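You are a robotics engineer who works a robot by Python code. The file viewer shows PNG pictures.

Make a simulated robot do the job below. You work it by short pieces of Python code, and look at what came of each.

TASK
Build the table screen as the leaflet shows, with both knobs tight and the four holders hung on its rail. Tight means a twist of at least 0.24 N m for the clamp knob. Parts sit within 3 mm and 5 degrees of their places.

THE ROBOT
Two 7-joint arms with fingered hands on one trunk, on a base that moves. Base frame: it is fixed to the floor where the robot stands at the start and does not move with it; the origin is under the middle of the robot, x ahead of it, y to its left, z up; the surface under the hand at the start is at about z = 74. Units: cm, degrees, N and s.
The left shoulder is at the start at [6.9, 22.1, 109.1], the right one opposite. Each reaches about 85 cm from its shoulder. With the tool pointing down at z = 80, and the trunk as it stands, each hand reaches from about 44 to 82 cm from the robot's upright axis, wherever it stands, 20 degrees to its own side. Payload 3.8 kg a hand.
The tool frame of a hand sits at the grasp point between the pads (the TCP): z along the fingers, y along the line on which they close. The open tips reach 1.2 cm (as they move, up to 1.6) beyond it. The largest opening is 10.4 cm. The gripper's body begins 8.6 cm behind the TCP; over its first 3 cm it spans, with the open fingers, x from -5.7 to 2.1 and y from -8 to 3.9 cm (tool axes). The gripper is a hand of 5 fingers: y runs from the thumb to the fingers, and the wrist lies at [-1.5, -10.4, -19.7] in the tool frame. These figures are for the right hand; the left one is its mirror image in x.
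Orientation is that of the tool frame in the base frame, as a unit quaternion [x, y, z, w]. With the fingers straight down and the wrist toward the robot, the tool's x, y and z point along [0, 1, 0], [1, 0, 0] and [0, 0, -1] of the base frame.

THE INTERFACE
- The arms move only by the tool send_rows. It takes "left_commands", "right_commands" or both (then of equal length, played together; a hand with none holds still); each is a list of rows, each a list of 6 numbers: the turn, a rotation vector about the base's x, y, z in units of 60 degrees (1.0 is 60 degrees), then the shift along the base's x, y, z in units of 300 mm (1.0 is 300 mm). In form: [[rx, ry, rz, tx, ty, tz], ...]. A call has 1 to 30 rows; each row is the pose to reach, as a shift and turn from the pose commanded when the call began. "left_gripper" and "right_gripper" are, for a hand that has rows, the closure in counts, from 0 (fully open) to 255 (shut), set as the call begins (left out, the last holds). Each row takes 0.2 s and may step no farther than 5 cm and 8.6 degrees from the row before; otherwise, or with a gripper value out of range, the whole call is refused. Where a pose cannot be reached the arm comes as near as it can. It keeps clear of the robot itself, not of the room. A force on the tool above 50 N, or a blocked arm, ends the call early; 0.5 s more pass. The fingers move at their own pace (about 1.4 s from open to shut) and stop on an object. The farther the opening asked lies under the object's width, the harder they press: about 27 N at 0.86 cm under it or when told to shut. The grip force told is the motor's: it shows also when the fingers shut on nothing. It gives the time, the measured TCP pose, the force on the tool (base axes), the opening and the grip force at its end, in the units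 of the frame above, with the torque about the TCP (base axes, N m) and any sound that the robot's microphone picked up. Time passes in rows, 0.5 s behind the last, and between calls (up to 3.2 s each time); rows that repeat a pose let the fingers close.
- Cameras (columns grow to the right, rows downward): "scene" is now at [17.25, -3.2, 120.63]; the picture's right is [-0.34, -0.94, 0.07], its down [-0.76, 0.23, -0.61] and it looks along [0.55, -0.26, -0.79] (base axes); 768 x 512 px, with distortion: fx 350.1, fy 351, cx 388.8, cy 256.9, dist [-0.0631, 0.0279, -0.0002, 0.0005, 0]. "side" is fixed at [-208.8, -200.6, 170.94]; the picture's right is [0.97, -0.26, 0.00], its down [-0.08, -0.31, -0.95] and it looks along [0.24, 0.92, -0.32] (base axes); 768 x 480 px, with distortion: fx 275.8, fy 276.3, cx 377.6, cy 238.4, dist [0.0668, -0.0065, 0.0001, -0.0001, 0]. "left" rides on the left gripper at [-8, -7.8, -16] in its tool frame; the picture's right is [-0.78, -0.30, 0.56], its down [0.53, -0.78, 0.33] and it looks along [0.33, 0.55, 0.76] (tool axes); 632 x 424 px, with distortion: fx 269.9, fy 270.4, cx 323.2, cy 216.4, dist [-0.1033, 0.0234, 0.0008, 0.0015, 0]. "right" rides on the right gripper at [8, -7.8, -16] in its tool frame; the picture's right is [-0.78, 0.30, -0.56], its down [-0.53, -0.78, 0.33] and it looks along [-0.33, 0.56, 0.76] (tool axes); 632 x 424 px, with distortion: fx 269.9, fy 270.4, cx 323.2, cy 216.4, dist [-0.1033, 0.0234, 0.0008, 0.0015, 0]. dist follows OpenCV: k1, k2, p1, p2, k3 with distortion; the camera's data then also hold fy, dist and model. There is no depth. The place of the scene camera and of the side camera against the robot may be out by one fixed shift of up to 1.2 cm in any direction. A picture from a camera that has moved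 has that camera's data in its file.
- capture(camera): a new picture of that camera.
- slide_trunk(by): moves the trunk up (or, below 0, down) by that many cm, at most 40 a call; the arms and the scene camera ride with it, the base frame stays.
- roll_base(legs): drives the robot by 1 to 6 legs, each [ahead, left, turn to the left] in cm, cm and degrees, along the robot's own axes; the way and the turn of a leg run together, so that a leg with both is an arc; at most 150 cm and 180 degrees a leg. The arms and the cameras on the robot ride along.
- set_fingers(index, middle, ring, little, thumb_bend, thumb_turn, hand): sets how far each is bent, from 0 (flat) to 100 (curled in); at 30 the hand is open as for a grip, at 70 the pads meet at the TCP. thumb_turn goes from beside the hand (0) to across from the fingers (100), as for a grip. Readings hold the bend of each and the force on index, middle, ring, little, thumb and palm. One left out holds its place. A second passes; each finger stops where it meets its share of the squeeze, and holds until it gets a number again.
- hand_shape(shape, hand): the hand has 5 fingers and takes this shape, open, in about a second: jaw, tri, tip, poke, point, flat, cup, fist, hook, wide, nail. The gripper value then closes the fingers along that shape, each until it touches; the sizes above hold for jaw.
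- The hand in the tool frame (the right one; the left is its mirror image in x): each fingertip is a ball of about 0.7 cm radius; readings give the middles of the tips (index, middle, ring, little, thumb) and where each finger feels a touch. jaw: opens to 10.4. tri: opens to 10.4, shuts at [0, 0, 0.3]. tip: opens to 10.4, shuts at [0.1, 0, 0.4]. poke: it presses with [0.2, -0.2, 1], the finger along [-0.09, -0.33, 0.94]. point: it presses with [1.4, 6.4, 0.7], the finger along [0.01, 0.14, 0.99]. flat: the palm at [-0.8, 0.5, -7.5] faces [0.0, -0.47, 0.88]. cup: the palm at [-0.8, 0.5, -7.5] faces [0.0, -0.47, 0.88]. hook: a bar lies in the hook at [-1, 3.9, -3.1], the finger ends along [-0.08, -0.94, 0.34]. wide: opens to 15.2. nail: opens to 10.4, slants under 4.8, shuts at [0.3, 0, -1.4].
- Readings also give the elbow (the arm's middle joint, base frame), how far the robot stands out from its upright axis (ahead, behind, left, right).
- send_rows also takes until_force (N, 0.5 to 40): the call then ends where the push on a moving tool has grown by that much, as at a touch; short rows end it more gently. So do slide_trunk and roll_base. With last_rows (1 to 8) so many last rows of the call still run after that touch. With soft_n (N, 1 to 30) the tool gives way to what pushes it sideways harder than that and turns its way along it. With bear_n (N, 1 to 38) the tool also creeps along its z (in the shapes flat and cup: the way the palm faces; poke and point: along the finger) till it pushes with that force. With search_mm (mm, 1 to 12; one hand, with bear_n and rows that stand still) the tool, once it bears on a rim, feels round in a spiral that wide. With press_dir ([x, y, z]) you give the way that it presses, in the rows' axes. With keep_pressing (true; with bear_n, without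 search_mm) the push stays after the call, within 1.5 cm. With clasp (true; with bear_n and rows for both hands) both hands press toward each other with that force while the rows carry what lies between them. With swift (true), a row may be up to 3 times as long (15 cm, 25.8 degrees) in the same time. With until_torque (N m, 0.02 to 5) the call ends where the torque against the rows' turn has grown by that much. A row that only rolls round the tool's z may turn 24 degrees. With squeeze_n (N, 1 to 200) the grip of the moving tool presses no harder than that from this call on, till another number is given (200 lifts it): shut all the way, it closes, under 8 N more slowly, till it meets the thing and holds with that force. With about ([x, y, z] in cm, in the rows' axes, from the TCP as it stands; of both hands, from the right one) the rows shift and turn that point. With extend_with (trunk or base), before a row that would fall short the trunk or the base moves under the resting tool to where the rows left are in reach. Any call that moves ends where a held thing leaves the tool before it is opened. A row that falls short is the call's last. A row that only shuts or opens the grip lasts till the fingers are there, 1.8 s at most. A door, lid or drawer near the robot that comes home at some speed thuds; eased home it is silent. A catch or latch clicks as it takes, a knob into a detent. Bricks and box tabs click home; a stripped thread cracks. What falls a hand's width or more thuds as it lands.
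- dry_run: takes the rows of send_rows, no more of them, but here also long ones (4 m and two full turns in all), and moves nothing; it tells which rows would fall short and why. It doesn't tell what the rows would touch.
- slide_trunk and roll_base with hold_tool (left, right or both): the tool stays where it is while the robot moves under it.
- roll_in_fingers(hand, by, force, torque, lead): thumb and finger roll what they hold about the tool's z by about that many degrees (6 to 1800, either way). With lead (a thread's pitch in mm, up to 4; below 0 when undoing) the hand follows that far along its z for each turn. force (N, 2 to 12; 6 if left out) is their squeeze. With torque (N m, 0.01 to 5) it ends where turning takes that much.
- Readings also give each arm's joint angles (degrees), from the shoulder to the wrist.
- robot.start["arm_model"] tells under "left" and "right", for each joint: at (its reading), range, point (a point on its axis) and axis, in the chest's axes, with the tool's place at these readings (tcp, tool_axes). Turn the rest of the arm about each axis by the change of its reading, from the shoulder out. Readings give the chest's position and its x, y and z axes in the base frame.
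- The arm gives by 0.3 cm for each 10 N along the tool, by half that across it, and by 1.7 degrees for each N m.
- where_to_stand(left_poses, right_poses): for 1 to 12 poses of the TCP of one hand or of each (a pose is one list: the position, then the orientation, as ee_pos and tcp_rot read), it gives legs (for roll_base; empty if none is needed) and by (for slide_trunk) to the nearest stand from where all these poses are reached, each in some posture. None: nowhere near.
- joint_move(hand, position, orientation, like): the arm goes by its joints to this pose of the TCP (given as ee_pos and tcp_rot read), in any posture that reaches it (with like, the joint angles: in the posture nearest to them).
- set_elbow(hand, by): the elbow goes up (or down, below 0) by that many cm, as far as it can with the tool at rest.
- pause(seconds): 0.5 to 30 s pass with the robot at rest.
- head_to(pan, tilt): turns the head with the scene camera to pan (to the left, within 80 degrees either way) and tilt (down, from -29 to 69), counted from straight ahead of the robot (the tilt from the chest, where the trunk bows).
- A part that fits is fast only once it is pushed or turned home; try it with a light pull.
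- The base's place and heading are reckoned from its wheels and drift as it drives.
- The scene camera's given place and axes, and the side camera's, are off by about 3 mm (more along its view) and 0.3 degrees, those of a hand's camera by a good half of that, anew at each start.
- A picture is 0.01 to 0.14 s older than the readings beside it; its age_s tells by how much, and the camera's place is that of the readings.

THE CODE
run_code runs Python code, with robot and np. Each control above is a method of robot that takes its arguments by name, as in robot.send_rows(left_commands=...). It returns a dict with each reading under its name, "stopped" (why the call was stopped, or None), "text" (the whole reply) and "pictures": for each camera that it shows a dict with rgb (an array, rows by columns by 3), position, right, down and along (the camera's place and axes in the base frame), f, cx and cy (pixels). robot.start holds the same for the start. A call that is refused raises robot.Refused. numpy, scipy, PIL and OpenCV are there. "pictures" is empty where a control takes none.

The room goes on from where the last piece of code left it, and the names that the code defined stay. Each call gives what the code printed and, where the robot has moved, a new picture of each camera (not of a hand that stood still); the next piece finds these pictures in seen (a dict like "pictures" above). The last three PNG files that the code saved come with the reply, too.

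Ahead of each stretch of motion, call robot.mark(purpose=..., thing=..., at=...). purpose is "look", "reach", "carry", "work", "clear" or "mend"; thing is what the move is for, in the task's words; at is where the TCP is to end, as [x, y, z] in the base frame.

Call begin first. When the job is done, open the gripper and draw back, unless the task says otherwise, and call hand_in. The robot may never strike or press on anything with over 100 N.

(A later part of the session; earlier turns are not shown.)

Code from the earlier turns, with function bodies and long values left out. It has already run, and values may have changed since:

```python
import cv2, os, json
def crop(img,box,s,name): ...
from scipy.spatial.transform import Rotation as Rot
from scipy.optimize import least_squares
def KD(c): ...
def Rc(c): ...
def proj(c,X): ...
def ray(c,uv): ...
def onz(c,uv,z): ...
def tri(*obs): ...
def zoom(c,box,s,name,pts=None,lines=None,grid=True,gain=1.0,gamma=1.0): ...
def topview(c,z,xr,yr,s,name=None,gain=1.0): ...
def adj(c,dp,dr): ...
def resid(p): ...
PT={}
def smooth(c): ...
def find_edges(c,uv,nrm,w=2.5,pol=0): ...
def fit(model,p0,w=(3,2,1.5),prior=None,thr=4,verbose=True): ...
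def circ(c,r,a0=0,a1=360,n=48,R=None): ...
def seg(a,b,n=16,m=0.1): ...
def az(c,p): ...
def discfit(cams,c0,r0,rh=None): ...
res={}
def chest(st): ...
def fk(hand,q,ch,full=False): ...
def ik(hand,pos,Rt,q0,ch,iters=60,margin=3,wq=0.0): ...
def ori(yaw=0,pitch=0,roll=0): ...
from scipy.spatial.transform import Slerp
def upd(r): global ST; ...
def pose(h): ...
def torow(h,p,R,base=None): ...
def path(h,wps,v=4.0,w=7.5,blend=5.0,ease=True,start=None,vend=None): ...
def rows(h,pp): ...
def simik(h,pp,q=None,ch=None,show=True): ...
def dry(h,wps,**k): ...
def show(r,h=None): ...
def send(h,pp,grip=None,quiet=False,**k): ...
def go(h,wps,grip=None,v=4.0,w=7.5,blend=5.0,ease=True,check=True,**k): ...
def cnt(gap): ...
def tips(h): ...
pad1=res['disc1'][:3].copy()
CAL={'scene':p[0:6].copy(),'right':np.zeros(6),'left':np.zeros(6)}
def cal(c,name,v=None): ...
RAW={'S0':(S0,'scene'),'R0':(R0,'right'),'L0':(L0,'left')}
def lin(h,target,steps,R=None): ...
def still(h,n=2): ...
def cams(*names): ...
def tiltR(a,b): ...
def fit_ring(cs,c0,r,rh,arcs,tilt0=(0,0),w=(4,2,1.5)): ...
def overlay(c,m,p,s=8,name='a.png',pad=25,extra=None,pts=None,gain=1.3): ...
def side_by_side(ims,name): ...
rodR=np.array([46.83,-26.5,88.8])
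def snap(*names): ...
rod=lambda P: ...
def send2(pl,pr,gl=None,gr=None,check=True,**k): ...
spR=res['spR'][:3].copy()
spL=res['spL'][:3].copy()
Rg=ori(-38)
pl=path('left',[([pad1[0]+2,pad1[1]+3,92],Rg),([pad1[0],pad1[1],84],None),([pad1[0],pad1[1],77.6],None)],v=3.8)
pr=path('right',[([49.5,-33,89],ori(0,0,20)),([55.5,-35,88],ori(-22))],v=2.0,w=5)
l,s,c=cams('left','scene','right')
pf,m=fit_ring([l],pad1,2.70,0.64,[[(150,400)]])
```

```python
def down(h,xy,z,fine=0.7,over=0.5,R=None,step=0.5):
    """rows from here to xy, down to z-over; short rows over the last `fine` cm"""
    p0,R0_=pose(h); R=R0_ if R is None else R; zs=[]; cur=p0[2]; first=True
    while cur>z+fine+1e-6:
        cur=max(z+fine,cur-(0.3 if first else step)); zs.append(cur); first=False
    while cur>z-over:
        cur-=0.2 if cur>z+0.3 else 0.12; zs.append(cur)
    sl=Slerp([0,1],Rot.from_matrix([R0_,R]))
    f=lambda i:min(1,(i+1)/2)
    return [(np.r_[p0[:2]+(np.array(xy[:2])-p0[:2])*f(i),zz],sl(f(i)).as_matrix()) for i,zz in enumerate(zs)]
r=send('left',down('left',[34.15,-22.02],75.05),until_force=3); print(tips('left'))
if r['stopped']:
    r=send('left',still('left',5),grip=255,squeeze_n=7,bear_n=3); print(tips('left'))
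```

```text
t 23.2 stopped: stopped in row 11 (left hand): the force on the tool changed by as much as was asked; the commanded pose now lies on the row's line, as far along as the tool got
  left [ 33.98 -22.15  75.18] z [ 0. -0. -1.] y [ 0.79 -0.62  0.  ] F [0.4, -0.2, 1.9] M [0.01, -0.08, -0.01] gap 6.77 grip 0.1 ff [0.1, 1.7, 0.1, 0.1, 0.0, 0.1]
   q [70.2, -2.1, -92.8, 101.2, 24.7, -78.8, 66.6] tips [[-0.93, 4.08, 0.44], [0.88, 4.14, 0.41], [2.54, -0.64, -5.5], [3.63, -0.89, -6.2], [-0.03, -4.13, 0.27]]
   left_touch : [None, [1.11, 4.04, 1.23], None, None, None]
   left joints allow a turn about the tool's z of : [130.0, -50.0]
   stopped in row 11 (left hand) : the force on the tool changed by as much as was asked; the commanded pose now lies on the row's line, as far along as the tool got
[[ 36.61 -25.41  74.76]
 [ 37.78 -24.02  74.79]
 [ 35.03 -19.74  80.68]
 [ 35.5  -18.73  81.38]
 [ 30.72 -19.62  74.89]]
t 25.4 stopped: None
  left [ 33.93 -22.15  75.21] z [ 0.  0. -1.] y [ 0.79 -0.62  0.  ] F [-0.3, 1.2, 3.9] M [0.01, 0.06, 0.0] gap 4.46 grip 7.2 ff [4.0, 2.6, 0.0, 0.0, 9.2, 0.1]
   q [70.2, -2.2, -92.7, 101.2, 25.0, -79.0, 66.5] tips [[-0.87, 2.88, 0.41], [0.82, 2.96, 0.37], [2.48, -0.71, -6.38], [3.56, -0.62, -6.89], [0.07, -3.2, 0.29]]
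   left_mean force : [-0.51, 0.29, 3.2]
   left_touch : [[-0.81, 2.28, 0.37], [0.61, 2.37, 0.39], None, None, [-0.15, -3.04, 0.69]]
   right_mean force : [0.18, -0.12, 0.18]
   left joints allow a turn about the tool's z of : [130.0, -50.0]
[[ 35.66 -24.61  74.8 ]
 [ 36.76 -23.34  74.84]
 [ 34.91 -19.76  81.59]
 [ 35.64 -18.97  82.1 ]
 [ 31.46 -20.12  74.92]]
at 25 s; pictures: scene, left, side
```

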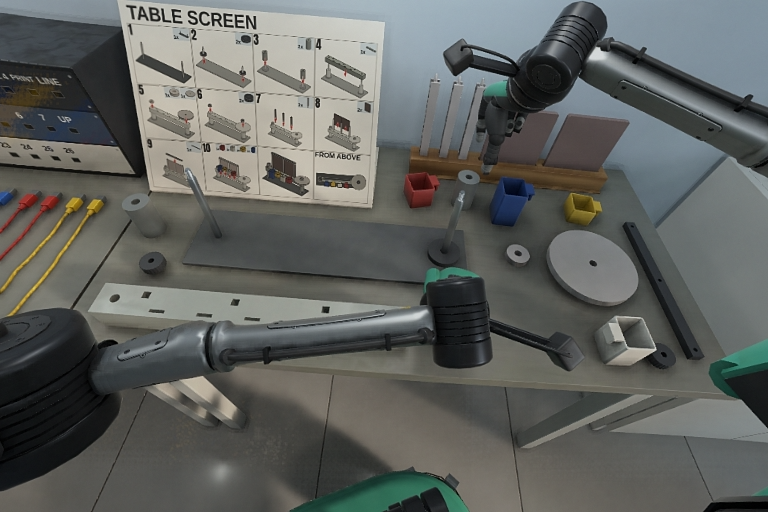

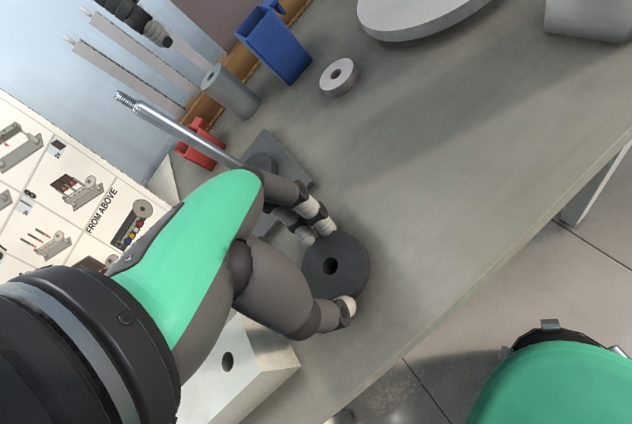

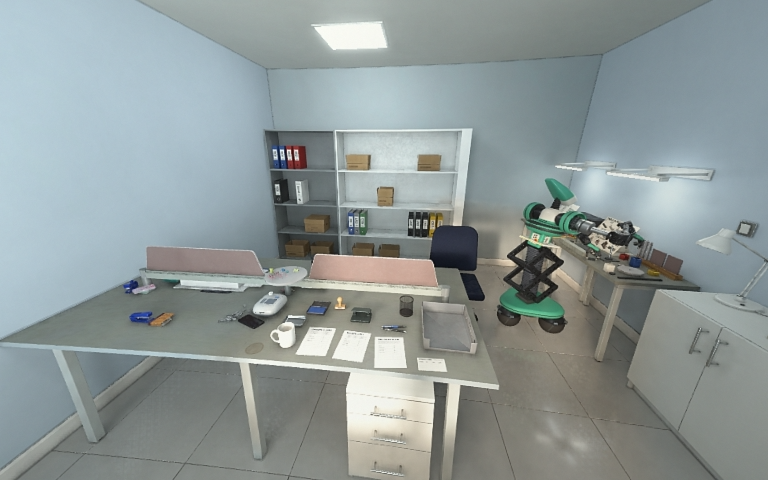

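```python
robot.mark(purpose='carry',thing='black pad onto the left rod',at=[61.6,8.7,82.6])
rodL=np.array([61.58,8.73,88.75])
p0,R0_=pose('left'); Rg=ori(-22)
pp=[(p0+[0,0,z],R0_) for z in(0.3,0.9,1.7)]
tg=np.array([rodL[0],rodL[1],91.0])
pp+=path('left',[(p0+[1,2,13],None),(tg+[-8,-8,5],Rg),(tg+[0,0,4.5],Rg),(tg,Rg)],v=3.6,blend=4,start=pp[-1])
print(len(pp),robot.dry_run(left_commands=rows('left',pp))['text'][:200])
r=send('left',pp); print(pose('left')[0]-tg)
```

```text
21 every row is in reach
left fingertips at the last pose, as now bent (base frame): [[63.9, 6.9, 90.5], [64.7, 8.5, 90.5], [62.0, 11.4, 97.3], [62.4, 12.4, 97.8], [58.7, 10.0, 90.6]]
t 30.1 stopped: None
  left [61.67  8.86 90.94] z [ 0.  0. -1.] y [ 0.93 -0.38  0.  ] F [-0.4, -0.1, 0.6] M [0.02, -0.03, 0.01] gap 4.41 grip 7.3 ff [4.0, 2.7, 0.0, 0.0, 6.4, 0.0]
   q [78.5, 34.7, -56.9, 94.8, 54.1, -77.1, 27.9] tips [[-0.87, 2.88, 0.41], [0.82, 2.96, 0.37], [2.57, -0.44, -6.63], [3.67, -0.64, -6.99], [0.07, -3.2, 0.29]]
   left_touch : [[-0.85, 2.29, 0.45], [0.55, 2.48, 0.42], None, None, [-0.18, -2.58, 0.28]]
   left joints allow a turn about the tool's z of : [100.0, -130.0]
[ 0.09  0.13 -0.06]
at 30 s; pictures: scene, left, side
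```

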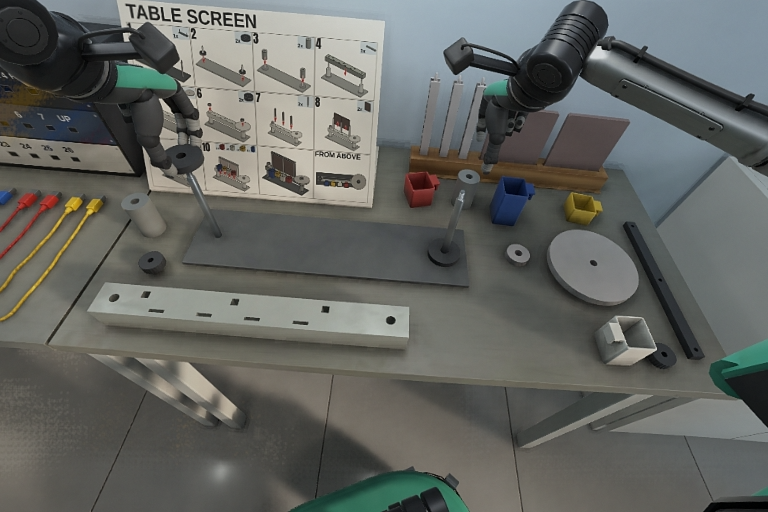

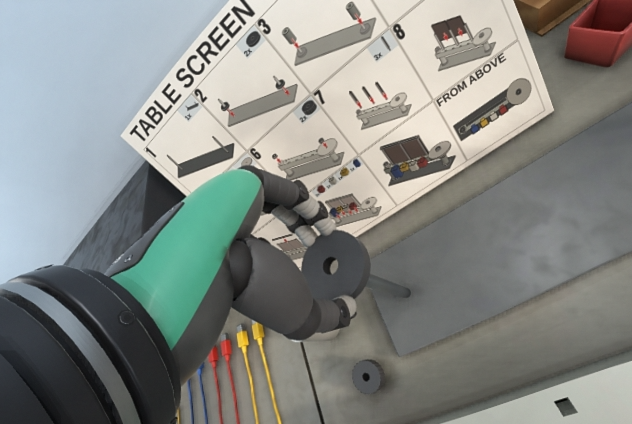

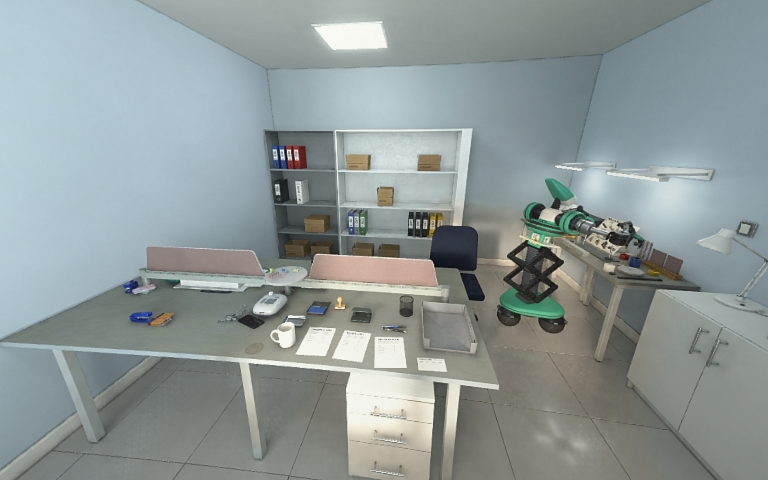

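```python
RAW['L5']=(seen['left'],'left')
def cyl_sil(c,A,B,r,n=14,sides=(1,-1)):
    A=np.array(A,float);B=np.array(B,float); ax=(B-A)/np.linalg.norm(B-A)
    v=c['position']-A; v=v-ax*(v@ax); D=np.linalg.norm(v); v/=D; u=np.cross(ax,v)
    ca=r/D; sa=np.sqrt(1-ca*ca)
    return [(c,seg(A+r*(ca*v+sg*sa*u),B+r*(ca*v+sg*sa*u),n,0)) for sg in sides]
def fit_rod(cs,P,zr,r0=0.57):
    def m(p):
        L=[]
        for c,(z0,z1) in zip(cs,zr): L+=cyl_sil(c,[p[0],p[1],z0],[p[0],p[1],z1],p[2],20)
        return L
    return fit(m,[P[0],P[1],r0],w=(2.5,1.5,1.2),thr=2),m
l,s=cams('left','scene'); p0,R0_=pose('left')
pf,m=fit_ring([l,s],p0+[0,0,-0.45],2.70,0.64,[[(20,110)],[(-130,-60),(20,110)]])
pr_,mr=fit_rod([l,s],rodL,[(75,84),(75.5,86)])
side_by_side([overlay(l,m,pf,6,None,extra=[x[1] for x in mr(pr_)[:2]]),overlay(s,m,pf,8,None,extra=[x[1] for x in mr(pr_)[2:]])],'a.png')
print('in hand',R0_.T@(pf[:3]-p0))
zoom(l,(300,0,560,230),5,'b.png',grid=False)
```

```text
fit [62.07  8.85 90.37  0.55  0.85] n 51 med 0.09
fit [61.44  8.71  0.6 ] n 66 med 0.09
in hand [0.14 0.38 0.57]
at 30 s; pictures: a.png, b.png
```

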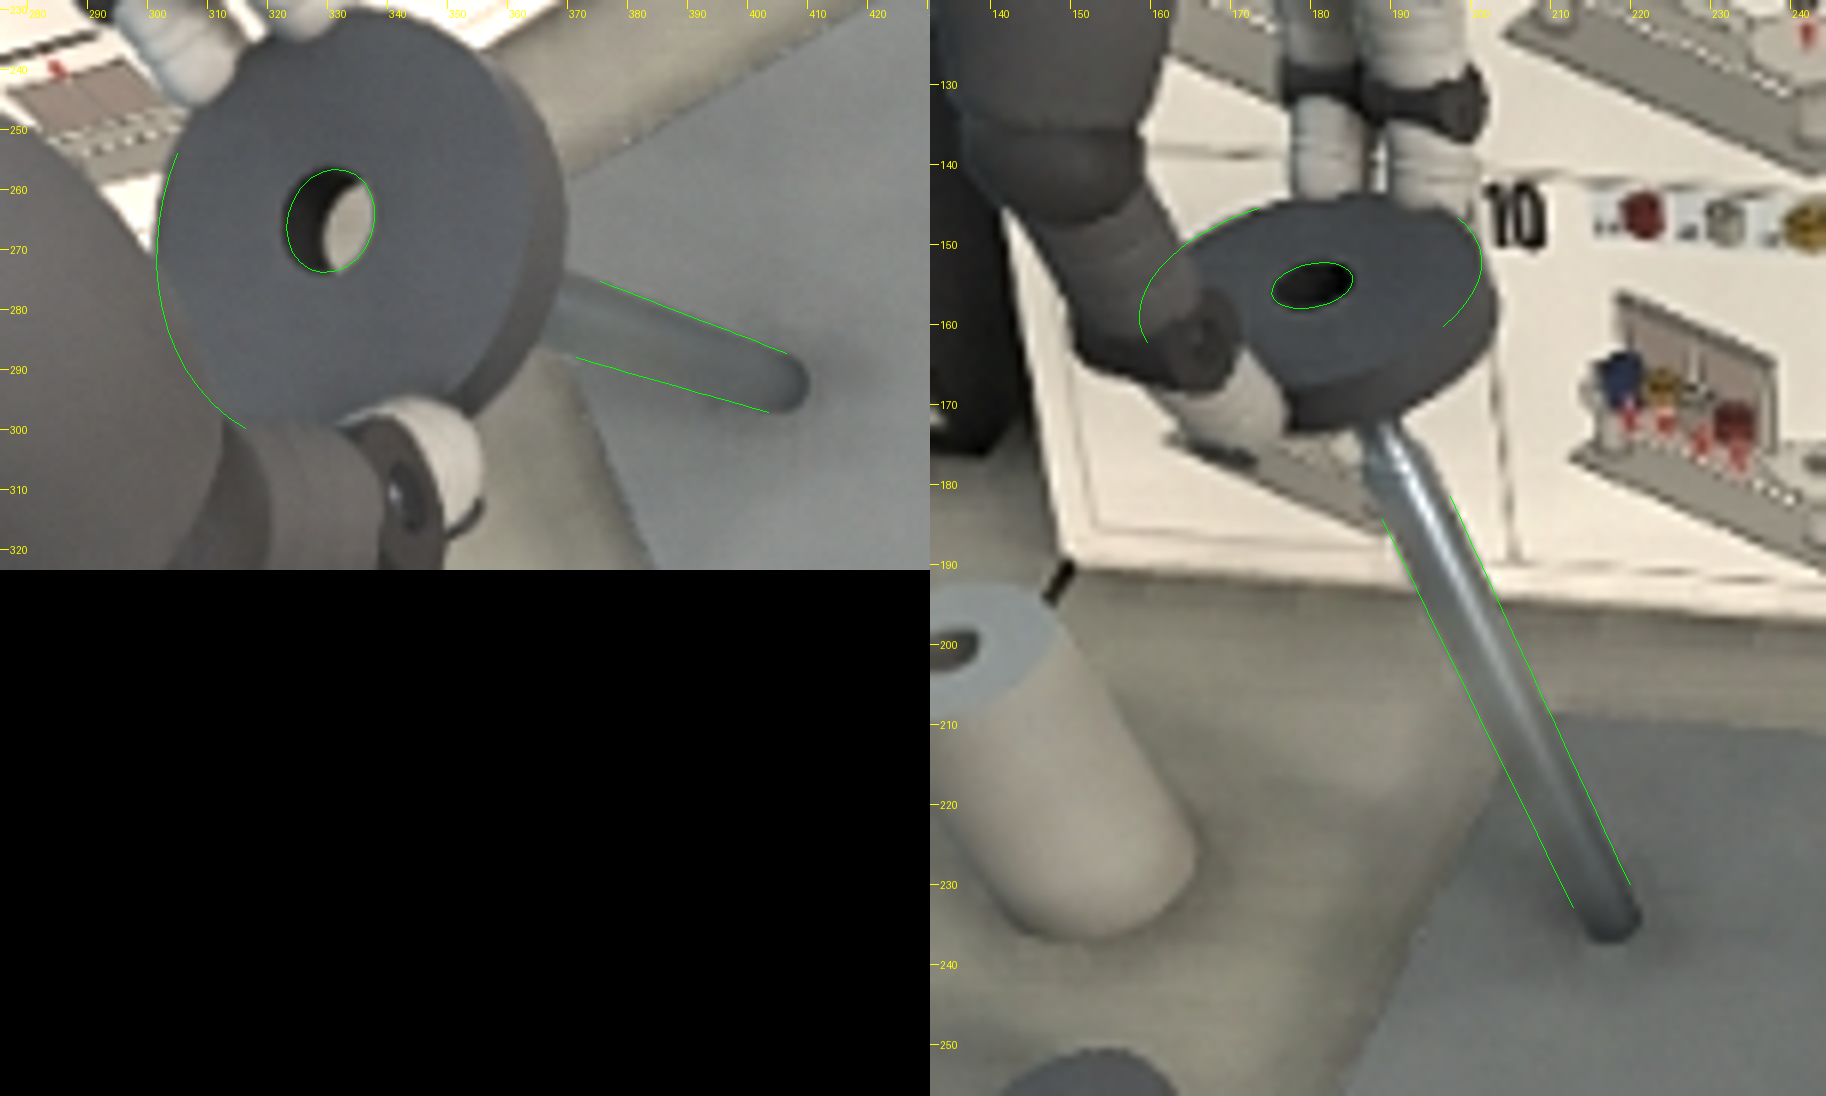

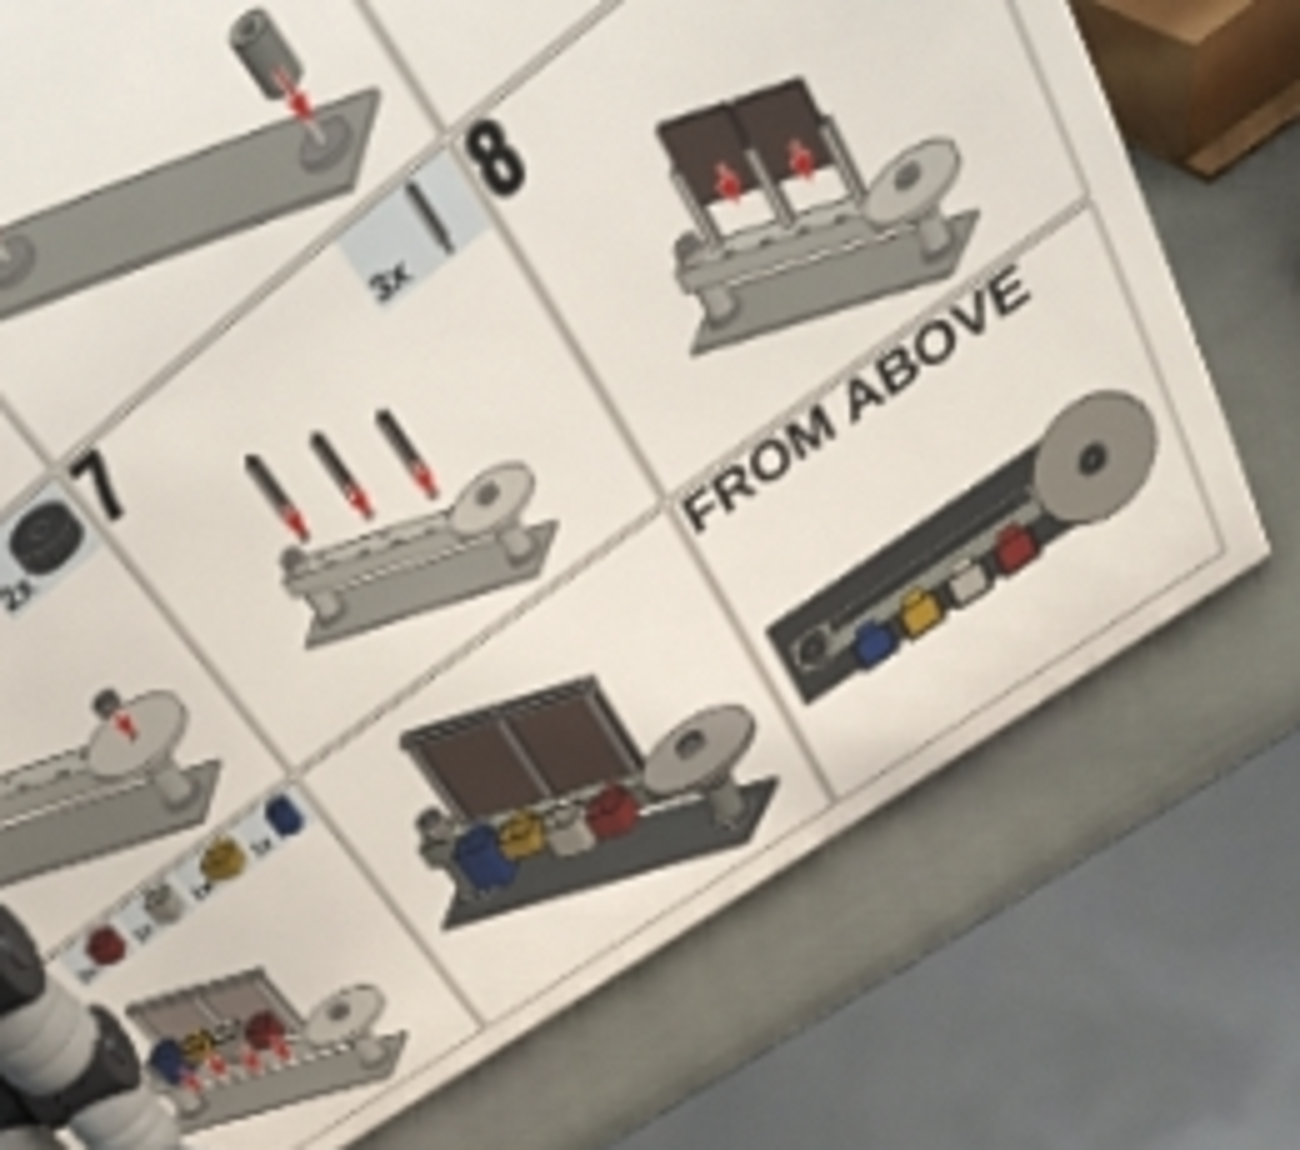

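```python
from scipy.ndimage import gaussian_filter as gf
NA=np.array([0.922,-0.387,0]);NB=np.array([0.387,0.922,0]);EZ=np.array([0,0,1.])
def gray(c):
    if '_gr' not in c: c['_gr']=c['rgb'].astype(np.float32).mean(-1)
    return c['_gr']
def patch(c,X,e1,e2,half,res_=0.05):
    t=np.arange(-half,half+1e-6,res_); A,B=np.meshgrid(t,t)
    Q=X+A.reshape(-1,1)*e1+B.reshape(-1,1)*e2
    q=(Q-c['position'])@Rc(c).T
    if (q[:,2]<1).any() or (np.hypot(q[:,0],q[:,1])>1.8*q[:,2]).any(): return None
    uv=proj(c,Q).reshape(A.shape+(2,)).astype(np.float32); H,W=c['rgb'].shape[:2]
    if uv[...,0].min()<1 or uv[...,1].min()<1 or uv[...,0].max()>W-2 or uv[...,1].max()>H-2: return None
    return gf(cv2.remap(gray(c),uv[...,0],uv[...,1],cv2.INTER_CUBIC),0.09/res_)
def track(ref,c,X,e1,e2,half,srch=0.7,res_=0.05):
    T=patch(ref,X,e1,e2,half,res_); I=patch(c,X,e1,e2,half+srch,res_)
    if T is None or I is None: return None
    M=cv2.matchTemplate(I,T,cv2.TM_CCOEFF_NORMED); j,i=np.unravel_index(M.argmax(),M.shape)
    if min(i,j)==0 or i==M.shape[1]-1 or j==M.shape[0]-1: return None
    sub=lambda a,b,c_:0.5*(a-c_)/(a-2*b+c_)
    di=(i+sub(*M[j,i-1:i+2])-(M.shape[1]-1)/2)*res_; dj=(j+sub(*M[j-1:j+2,i])-(M.shape[0]-1)/2)*res_
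    return proj(c,X+di*e1+dj*e2)[0],M.max(),(di,dj)
V={k:cal(*v) for k,v in RAW.items()}
# leaflet plane
tr,_=tri((V['S4'],np.array((384.5,21))),(V['L0'],np.array((538,-18)))) if False else (None,None)
tl,e1_=tri((V['S4'],np.array((118.5,-2))),(V['L0'],np.array((233,112))),(V['L5'],np.array((121,134))))
br=PT['leaf_r']; bl,e2_=tri((V['S4'],np.array((149.5,190.3))),(V['L0'],np.array((318.5,238.5))))
print(tl,e1_,bl,e2_,br)
LE1=(br-bl);LW=np.linalg.norm(LE1);LE1/=LW; LE2=tl-bl; LE2-=LE1*(LE2@LE1); LH=np.linalg.norm(LE2); LE2/=LH; print(LW,LH,LE1,LE2,'a of top',tl@NA,'a of bottom',bl@NA,br@NA)
feats=[]
for u in np.arange(3,LW-2,3.0):
    for v in np.arange(3,LH-2,3.0):
        X=bl+u*LE1+v*LE2; T=patch(V['S4'],X,LE1,LE2,1.5)
        if T is None: continue
        gy,gx=np.gradient(T); ev=np.linalg.eigvalsh([[np.mean(gx*gx),np.mean(gx*gy)],[np.mean(gx*gy),np.mean(gy*gy)]])
        if ev[0]>2.0: feats.append((f'lf{u:.0f}_{v:.0f}',X,LE1,LE2,1.5,'S4'))
ex,ey=np.array([1.,0,0]),np.array([0,1.,0])
for k in('railL','railR','sq1','sq2','sq3','sl1','sl2','sl3','sl4'): feats.append((k,PT[k]*[1,1,0]+[0,0,77.6],ex,ey,1.2,'S0'))
feats+=[('spR',spR,ex,ey,1.2,'S0'),('spL',spL,ex,ey,1.2,'S0'),('washer',res['washer'][:3],ex,ey,1.3,'S0'),('knobL',PT['knobL'],ex,ey,1.0,'S0'),('pad1',pad1,ex,ey,1.3,'S0')]
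def gather(V,names,thr=0.93):
    O={}
    for nm,X,e1,e2,half,rf in feats:
        o=[(rf,proj(V[rf],X)[0])]
        for k in names:
            t=track(V[rf],V[k],X,e1,e2,half)
            if t and t[1]>thr: o.append((k,t[0]))
        if len(o)>1: O[nm]=(X,o)
    return O
O=gather(V,[k for k in V if k[0]!='S']); print(len(feats),len(O),{k:sum(any(a==k for a,_ in o) for _,o in O.values()) for k in V})
def bundle(O,RAW,x0=None):
    hv=[k for k in RAW if k[0]!='S' and any(any(a==k for a,_ in o) for _,o in O.values())]; names=list(O)
    byv={k:([i for i,n in enumerate(names) for a,_ in O[n][1] if a==k],np.array([uv for n in names for a,uv in O[n][1] if a==k])) for k in RAW}
    byv={k:v for k,v in byv.items() if len(v[0])}
    def unpack(x):
        c={'scene':x[0:6],'right':x[6:12],'left':x[12:18]}; W={}
        for k in byv:
            v=c[RAW[k][1]]+(x[18+6*hv.index(k):24+6*hv.index(k)] if k in hv else 0); W[k]=cal(RAW[k][0],RAW[k][1],v)
        return c,W,x[18+6*len(hv):].reshape(-1,3)
    def f(x):
        c,W,X=unpack(x); r=[((proj(W[k],X[i])-uv)/0.25).ravel() for k,(i,uv) in byv.items()]
        r+=[x[0:3]/0.7,x[3:6]/0.25,x[6:9]/0.15,x[9:12]/0.15,x[12:15]/0.15,x[15:18]/0.15,x[18:18+6*len(hv)]/np.tile([.04,.04,.04,.06,.06,.06],len(hv))]
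        return np.concatenate(r)
    x=np.r_[CAL['scene'],CAL['right'],CAL['left'],np.zeros(6*len(hv)),np.array([O[n][0] for n in names]).ravel()]
    s_=least_squares(f,x,loss='soft_l1',max_nfev=25); c,W,X=unpack(s_.x)
    for k,(i,uv) in byv.items(): print(k,len(i),'med px',np.median(np.linalg.norm(proj(W[k],X[i])-uv,axis=1)).round(2),s_.x[18+6*hv.index(k):24+6*hv.index(k)] if k in hv else '')
    print(c); return c,W,dict(zip(names,X))
cnew,W,XF=bundle(O,RAW)
for k,v in XF.items():
    if not k.startswith('lf'): print(k,v)
```

```text
[ 90.36  14.47 100.61] [array([-1.9, -1.4]), array([ 1.7, -0.2]), array([-0.2,  0.2])] [77.93 20.98 73.39] [array([-0.5, -0.1]), array([ 0.3, -0.1])] [ 61.27 -18.49  74.  ]
42.849426202889155 30.58068213090004 [-0.39 -0.92  0.01] [ 0.43 -0.17  0.89] a of top 77.7089193530819 a of bottom 63.73204538783551 63.648128117295094
104 96 {'S0': 14, 'R0': 16, 'L0': 83, 'R2': 17, 'S2': 0, 'R3': 62, 'L4': 25, 'R4': 5, 'S4': 82, 'L5': 56}
S0 14 med px 0.08 
R0 16 med px 0.06 [ 0.02 -0.01 -0.    0.01  0.03 -0.  ]
L0 83 med px 0.05 [ 0.03 -0.01  0.   -0.01  0.02  0.04]
R2 17 med px 0.08 [-0.02  0.02 -0.02 -0.01  0.01 -0.01]
R3 62 med px 0.07 [ 0.03  0.05 -0.   -0.05  0.   -0.02]
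L4 25 med px 0.07 [-0.    0.01 -0.03  0.   -0.02  0.03]
R4 5 med px 0.06 [-0.04 -0.11 -0.    0.05 -0.05  0.03]
S4 82 med px 0.05 
L5 56 med px 0.04 [-0.02  0.01  0.02 -0.    0.02 -0.08]
{'scene': array([-0.59,  0.32,  0.17,  0.17,  0.09,  0.14]), 'right': array([ 0.04,  0.07, -0.04, -0.04, -0.05, -0.03]), 'left': array([ 0.13, -0.01, -0.08, -0.12,  0.15,  0.16])}
railL [50.83 22.2  77.79]
railR [ 36.28 -13.15  77.83]
sq1 [50.09 18.07 77.81]
sq2 [45.39  6.47 77.81]
sq3 [40.65 -5.16 77.81]
sl1 [47.1  16.69 77.78]
sl2 [44.59 10.61 77.81]
sl3 [42.12  4.55 77.81]
sl4 [39.65 -1.51 77.8 ]
spR [ 57.88 -35.82  80.46]
spL [66.83 19.49 80.36]
washer [ 42.9  -39.21  75.1 ]
knobL [58.22 18.77 75.62]
pad1 [ 33.91 -22.07  74.82]
at 30 s; pictures: none, as the robot has not moved
```

```python
CAL_OLD={k:v.copy() for k,v in CAL.items()}
CAL.update({k:v.copy() for k,v in cnew.items()})
l,s=W['L5'],cams('scene')[0]; p0,R0_=pose('left')
pf,m=fit_ring([l,s],p0+[0,0,-0.45],2.70,0.64,[[(20,110)],[(-110,-40)]])
print('in hand',R0_.T@(pf[:3]-p0))
pr_,mr=fit_rod([l,s],rodL,[(75,84),(75.5,86)])
pr2,_=fit_rod([W['L5'],W['S0'],W['L0'],W['R3']],rodL,[(75,84),(75.5,86),(76,86),(76,86)])
prR,_=fit_rod([W['S0'],W['R0'],W['R2'],W['L4']],rodR,[(75.5,86),(75.5,86),(76,86),(79,86)])
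print(tri((W['S0'],np.array((186.5,168.5))),(W['L0'],np.array((361,263)))),tri((W['S0'],np.array((462.2,191))),(W['R0'],np.array((192.3,149))),(W['R2'],np.array((384.3,13.3)))))
```

```text
fit [61.81  8.74 90.56  0.07  0.68] n 65 med 0.12
in hand [-0.06  0.17  0.38]
fit [61.27  8.65  0.59] n 65 med 0.07
fit [61.54  8.75  0.59] n 122 med 0.4
fit [ 46.69 -26.59   0.59] n 131 med 0.14
(array([61.26,  8.58, 88.75]), [array([0.4, 0. ]), array([-0.4,  0.2])]) (array([ 46.66, -26.56,  88.83]), [array([-0. ,  0.3]), array([-0.1, -0.2]), array([ 0.4, -0.2])])
at 30 s; pictures: none, as the robot has not moved
```

```python
rodL=np.array([61.28,8.64,88.8]); rodR=np.array([46.68,-26.58,88.8])
p0,R0_=pose('left'); d=np.array([-0.53,-0.10,0])
pp=[(p0+d*f+[0,0,-z],R0_) for f,z in((0.5,0.05),(1,0.2),(1,0.5),(1,0.9),(1,1.4),(1,1.8),(1,2.0))]
r=send('left',pp,until_force=3); print(pose('left')[0]-pp[-1][0])
l,s=snap('left','scene'); p0,R0_=pose('left')
pf,m=fit_ring([l,s],p0+R0_@[-0.06,0.17,0.38],2.70,0.64,[[(20,110)],[(-110,-40)]])
pr_,mr=fit_rod([l,s],rodL,[(75,82),(75.5,84)])
side_by_side([overlay(l,m,pf,7,None,extra=[circ(rodL,0.3)]),overlay(s,m,pf,8,None,extra=[circ(rodL,0.3)])],'a.png')
```

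```text
t 31.8 stopped: None
  left [60.98  8.76 88.88] z [ 0.  0. -1.] y [ 0.93 -0.38  0.  ] F [0.2, -0.2, 0.1] M [0.01, 0.0, -0.01] gap 4.41 grip 7.7 ff [4.0, 2.5, 0.0, 0.0, 6.4, 0.0]
   q [76.1, 35.6, -57.5, 96.4, 52.4, -75.5, 29.0] tips [[-0.87, 2.88, 0.41], [0.82, 2.96, 0.37], [2.57, -0.44, -6.63], [3.67, -0.64, -6.99], [0.07, -3.2, 0.29]]
   left_touch : [[-0.78, 2.31, 0.37], [0.66, 2.5, 0.42], None, None, [-0.13, -2.6, 0.26]]
   left joints allow a turn about the tool's z of : [100.0, -130.0]
[-0.16  0.   -0.06]
fit [60.95  8.46 88.8   0.73  2.38] n 60 med 0.31
fit [61.62  8.72  0.6 ] n 62 med 0.08
at 32 s; pictures: scene, left, side, a.png
```

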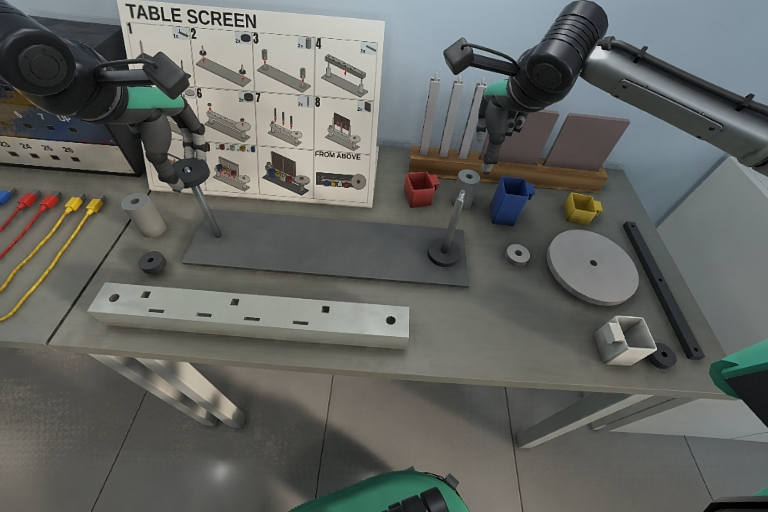

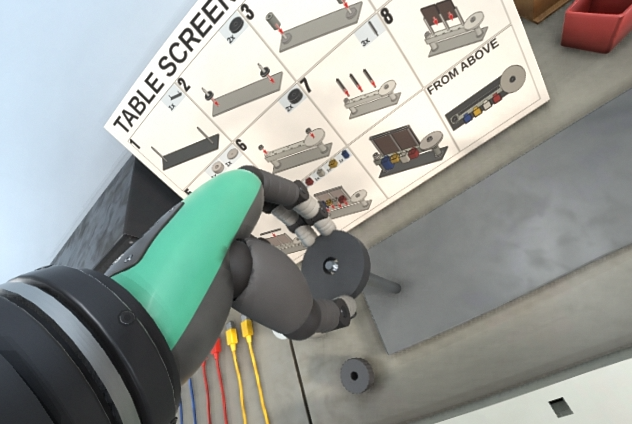

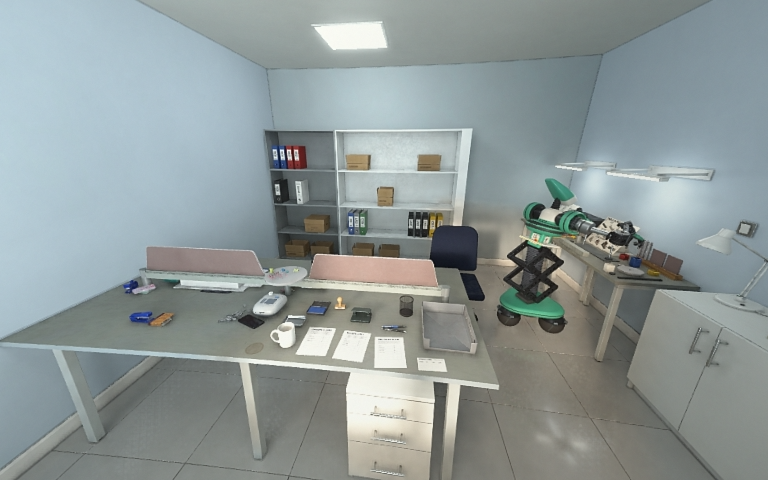

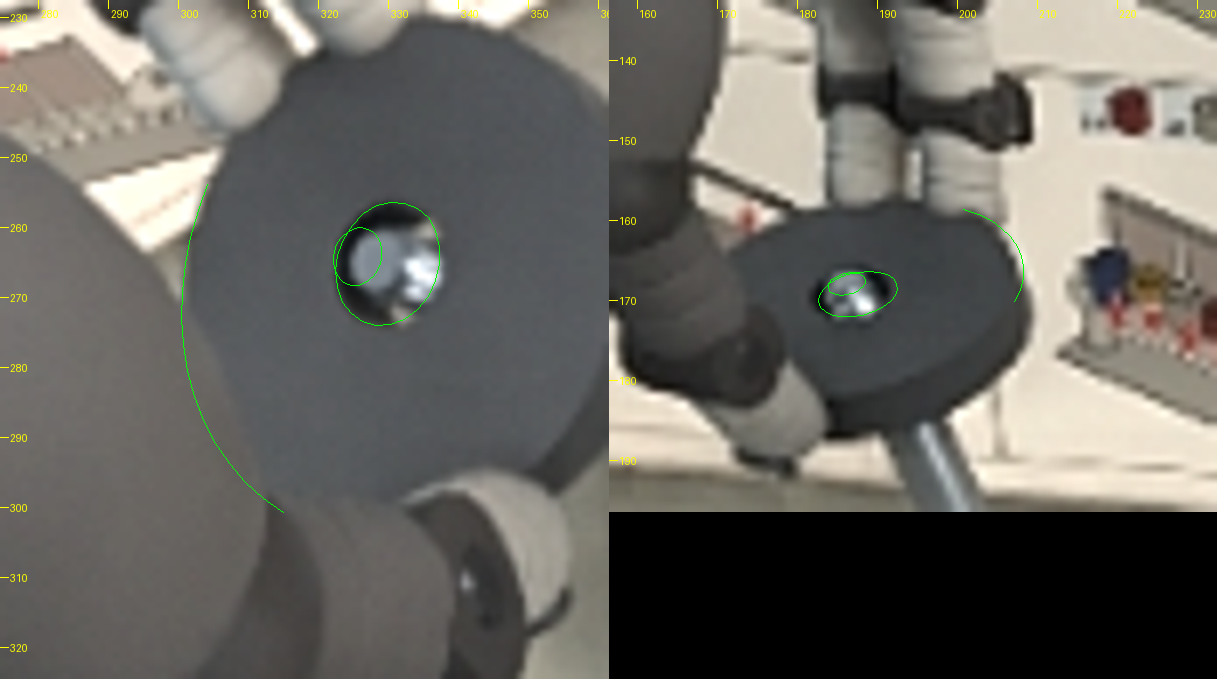

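```python
p0,R0_=pose('left'); d=np.array([0.08,0.0,0])
pp=[(np.r_[p0[:2]+d[:2],z],R0_) for z in np.r_[p0[2]-0.3,np.arange(p0[2]-0.7,82.2,-0.5),82.1,82.0]]
r=send('left',pp,until_force=4); print(pose('left')[0]-pp[-1][0])
```

```text
t 35.1 stopped: None
  left [61.22  8.8  82.03] z [ 0.  0. -1.] y [ 0.93 -0.38  0.  ] F [-1.3, 0.6, 0.1] M [0.01, 0.04, -0.02] gap 4.42 grip 6.6 ff [3.5, 2.6, 0.0, 0.0, 7.5, 0.0]
   q [70.1, 35.7, -60.9, 94.3, 47.6, -67.6, 29.5] tips [[-0.87, 2.88, 0.41], [0.93, 2.79, 0.4], [2.57, -0.44, -6.63], [3.67, -0.49, -6.96], [0.07, -3.2, 0.29]]
   left_touch : [[-0.8, 2.27, 0.42], [0.56, 2.41, 0.41], None, None, [-0.11, -2.71, 0.28]]
   left joints allow a turn about the tool's z of : [100.0, -130.0]
[0.16 0.04 0.03]
at 35 s; pictures: scene, left, side
```

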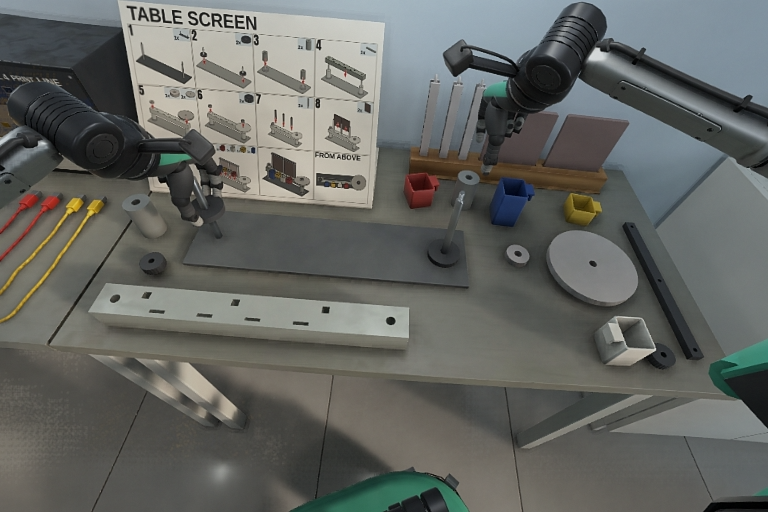

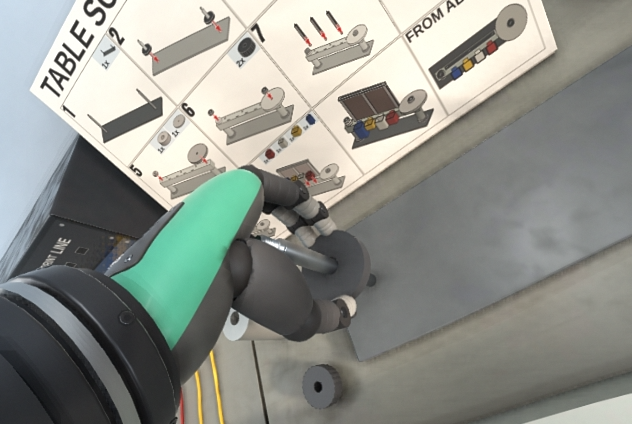

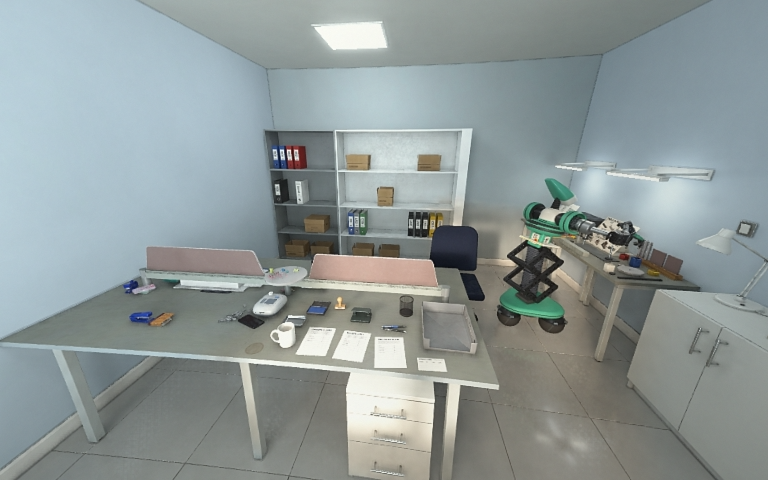

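```python
robot.mark(purpose='clear',thing='black pad on the left rod',at=[61.2,8.8,82.0])
r=send('left',still('left',1),grip=cnt(6.4))
robot.mark(purpose='reach',thing='grey sleeves',at=[66.9,19.5,79.6])
show(robot.hand_shape(shape='tri',hand='right'),'right')
spL=np.array([66.9,19.5,80.3]);spR=np.array([57.95,-35.8,80.3])
p0,_=pose('left')
pl=path('left',[(p0+[0,0,5.5],None),([spL[0],spL[1],87.5],None),([spL[0],spL[1],82.6],None)],v=2.5,blend=3)
pr=path('right',[([spR[0],spR[1],86.5],None),([spR[0],spR[1],82.6],None)],v=0.9,blend=2)
print(len(pl),len(pr))
r=send2(pl,pr,gr=cnt(6.2))
```

```text
t 36.6 stopped: None
  left [61.24  8.78 82.06] z [ 0.  0. -1.] y [ 0.93 -0.38  0.  ] F [-0.6, -0.4, -0.3] M [0.0, 0.03, 0.0] gap 6.4 grip 0.1 ff [0.0, 0.0, 0.1, 0.0, 0.0, 0.1]
   q [70.1, 35.7, -60.9, 94.3, 47.6, -67.6, 29.5] tips [[-0.91, 3.89, 0.45], [0.83, 3.91, 0.4], [2.5, -0.58, -5.71], [3.62, -0.82, -6.24], [0.06, -4.0, 0.27]]
   left_mean force : [0.06, 0.19, 0.1]
   right_mean force : [-0.19, 0.11, 0.04]
   left joints allow a turn about the tool's z of : [100.0, -130.0]
t 37.5 stopped: None
  right [ 55.47 -35.03  87.93] z [ 0.  0. -1.] y [ 0.93 -0.38 -0.  ] F [0.8, 0.3, 0.7] M [0.02, 0.01, -0.01] gap 10.09 grip 0.1 ff [0.0, 0.0, 0.1, 0.0, 0.1, 0.1]
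   q [67.4, 72.3, -53.6, 111.9, 50.4, -77.0, 59.9] tips [[0.78, 5.52, 0.4], [-0.92, 5.37, 0.4], [-2.49, -0.7, -5.46], [-3.7, -0.78, -6.13], [0.04, -6.03, 0.23]]
11 10
t 40.4 stopped: None
  left [66.88 19.49 82.72] z [ 0.  0. -1.] y [ 0.93 -0.38  0.  ] F [0.5, 0.5, 0.5] M [0.01, -0.03, 0.01] gap 6.39 grip 0.0 ff [0.1, 0.1, 0.0, 0.1, 0.0, 0.0]
   q [71.8, 40.1, -55.4, 79.7, 59.2, -62.5, 9.5] tips [[-0.91, 3.89, 0.45], [0.83, 3.91, 0.4], [2.53, -0.72, -5.57], [3.55, -0.75, -6.19], [0.06, -4.0, 0.27]]
  right [ 57.99 -35.88  82.78] z [ 0.  0. -1.] y [ 0.93 -0.38 -0.  ] F [-0.3, 0.6, 1.3] M [0.03, -0.02, 0.0] gap 6.33 grip 0.0 ff [0.1, 0.0, 0.0, 0.0, 0.1, 0.0]
   q [63.7, 67.9, -55.8, 104.3, 45.3, -70.7, 59.3] tips [[0.91, 3.81, 0.4], [-0.88, 3.88, 0.47], [-2.49, -0.7, -5.46], [-3.7, -0.78, -6.13], [-0.01, -3.89, 0.3]]
   left joints allow a turn about the tool's z of : [60.0, -120.0]
   right joints allow a turn about the tool's z of : [140.0, -140.0]
  err L [-0.02 -0.01  0.12] R [ 0.04 -0.08  0.18]
at 40 s; pictures: scene, right, left, side
```

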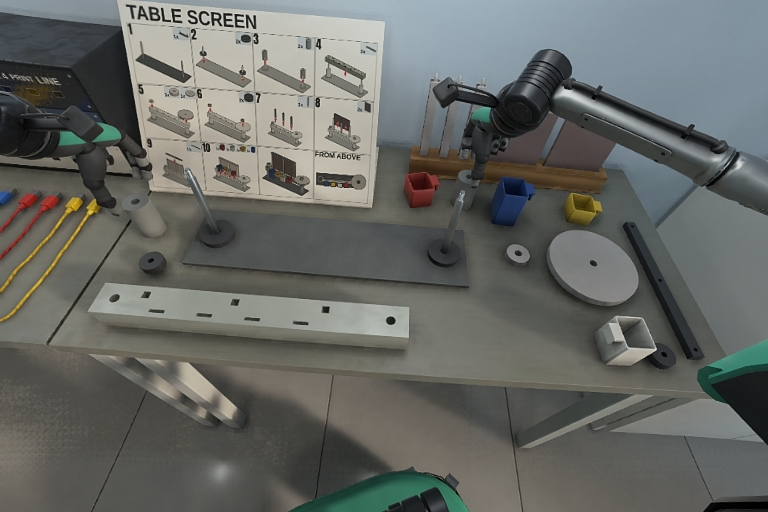

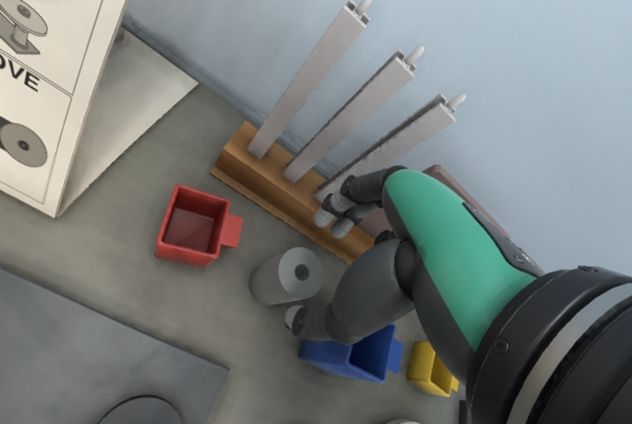

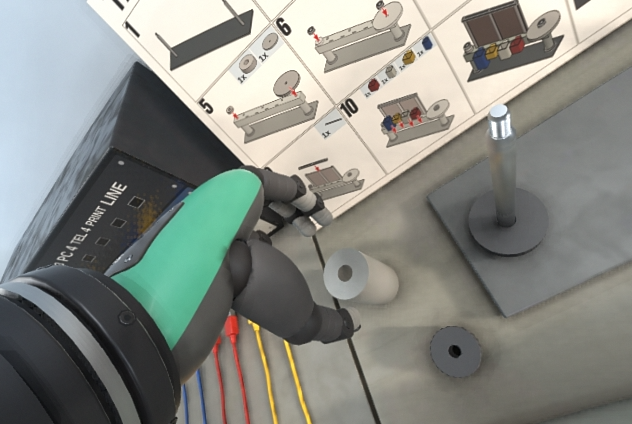

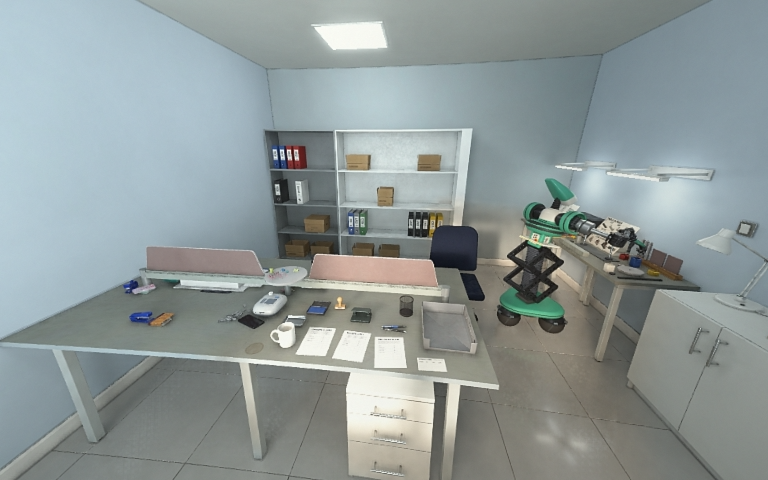

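```python
RAW['L6']=(seen['left'],'left');RAW['R6']=(seen['right'],'right');RAW['S6']=(seen['scene'],'scene')
l,c,s=cams('left','right','scene')
def sleeve_model(cs,H=6.4,r=2.0,top=None,zr=(0.3,5.5)):
    def m(p):
        R=tiltR(p[3],p[4]); ax=R[:,2]; L=[]
        for i,c in enumerate(cs):
            L+=cyl_sil(c,p[:3]-ax*zr[0],p[:3]-ax*zr[1],r,16)
            if top is None or top[i]:
                L.append((c,circ(p[:3],0.62,0,360,24,R)))
                a=az(c,p); L.append((c,circ(p[:3],r,a+100,a+260,24,R)))
            a=az(c,p); L.append((c,circ(p[:3]-ax*H,r,a-70,a+70,20,R)))
        return L
    return m
ims=[]
for nm,cc,P0,S_ in(('L',l,spL,W['S0']),('R',c,spR,W['S0'])):
    m=sleeve_model([cc,S_]); q=fit(m,list(P0)+[0,0],prior=lambda q:[q[3]*3,q[4]*3]); ims.append(overlay(cc,m,q,7,None))
    if nm=='L': spL=q[:3]
    else: spR=q[:3]
side_by_side(ims,'a.png')
zoom(l,(420,80,580,400),4,'b.png',gain=1.2)
```

```text
fit [66.49 19.24 80.64  0.06  0.18] n 172 med 0.2
fit [ 57.89 -35.83  80.45   0.92   0.11] n 175 med 0.15
at 40 s; pictures: a.png, b.png
```

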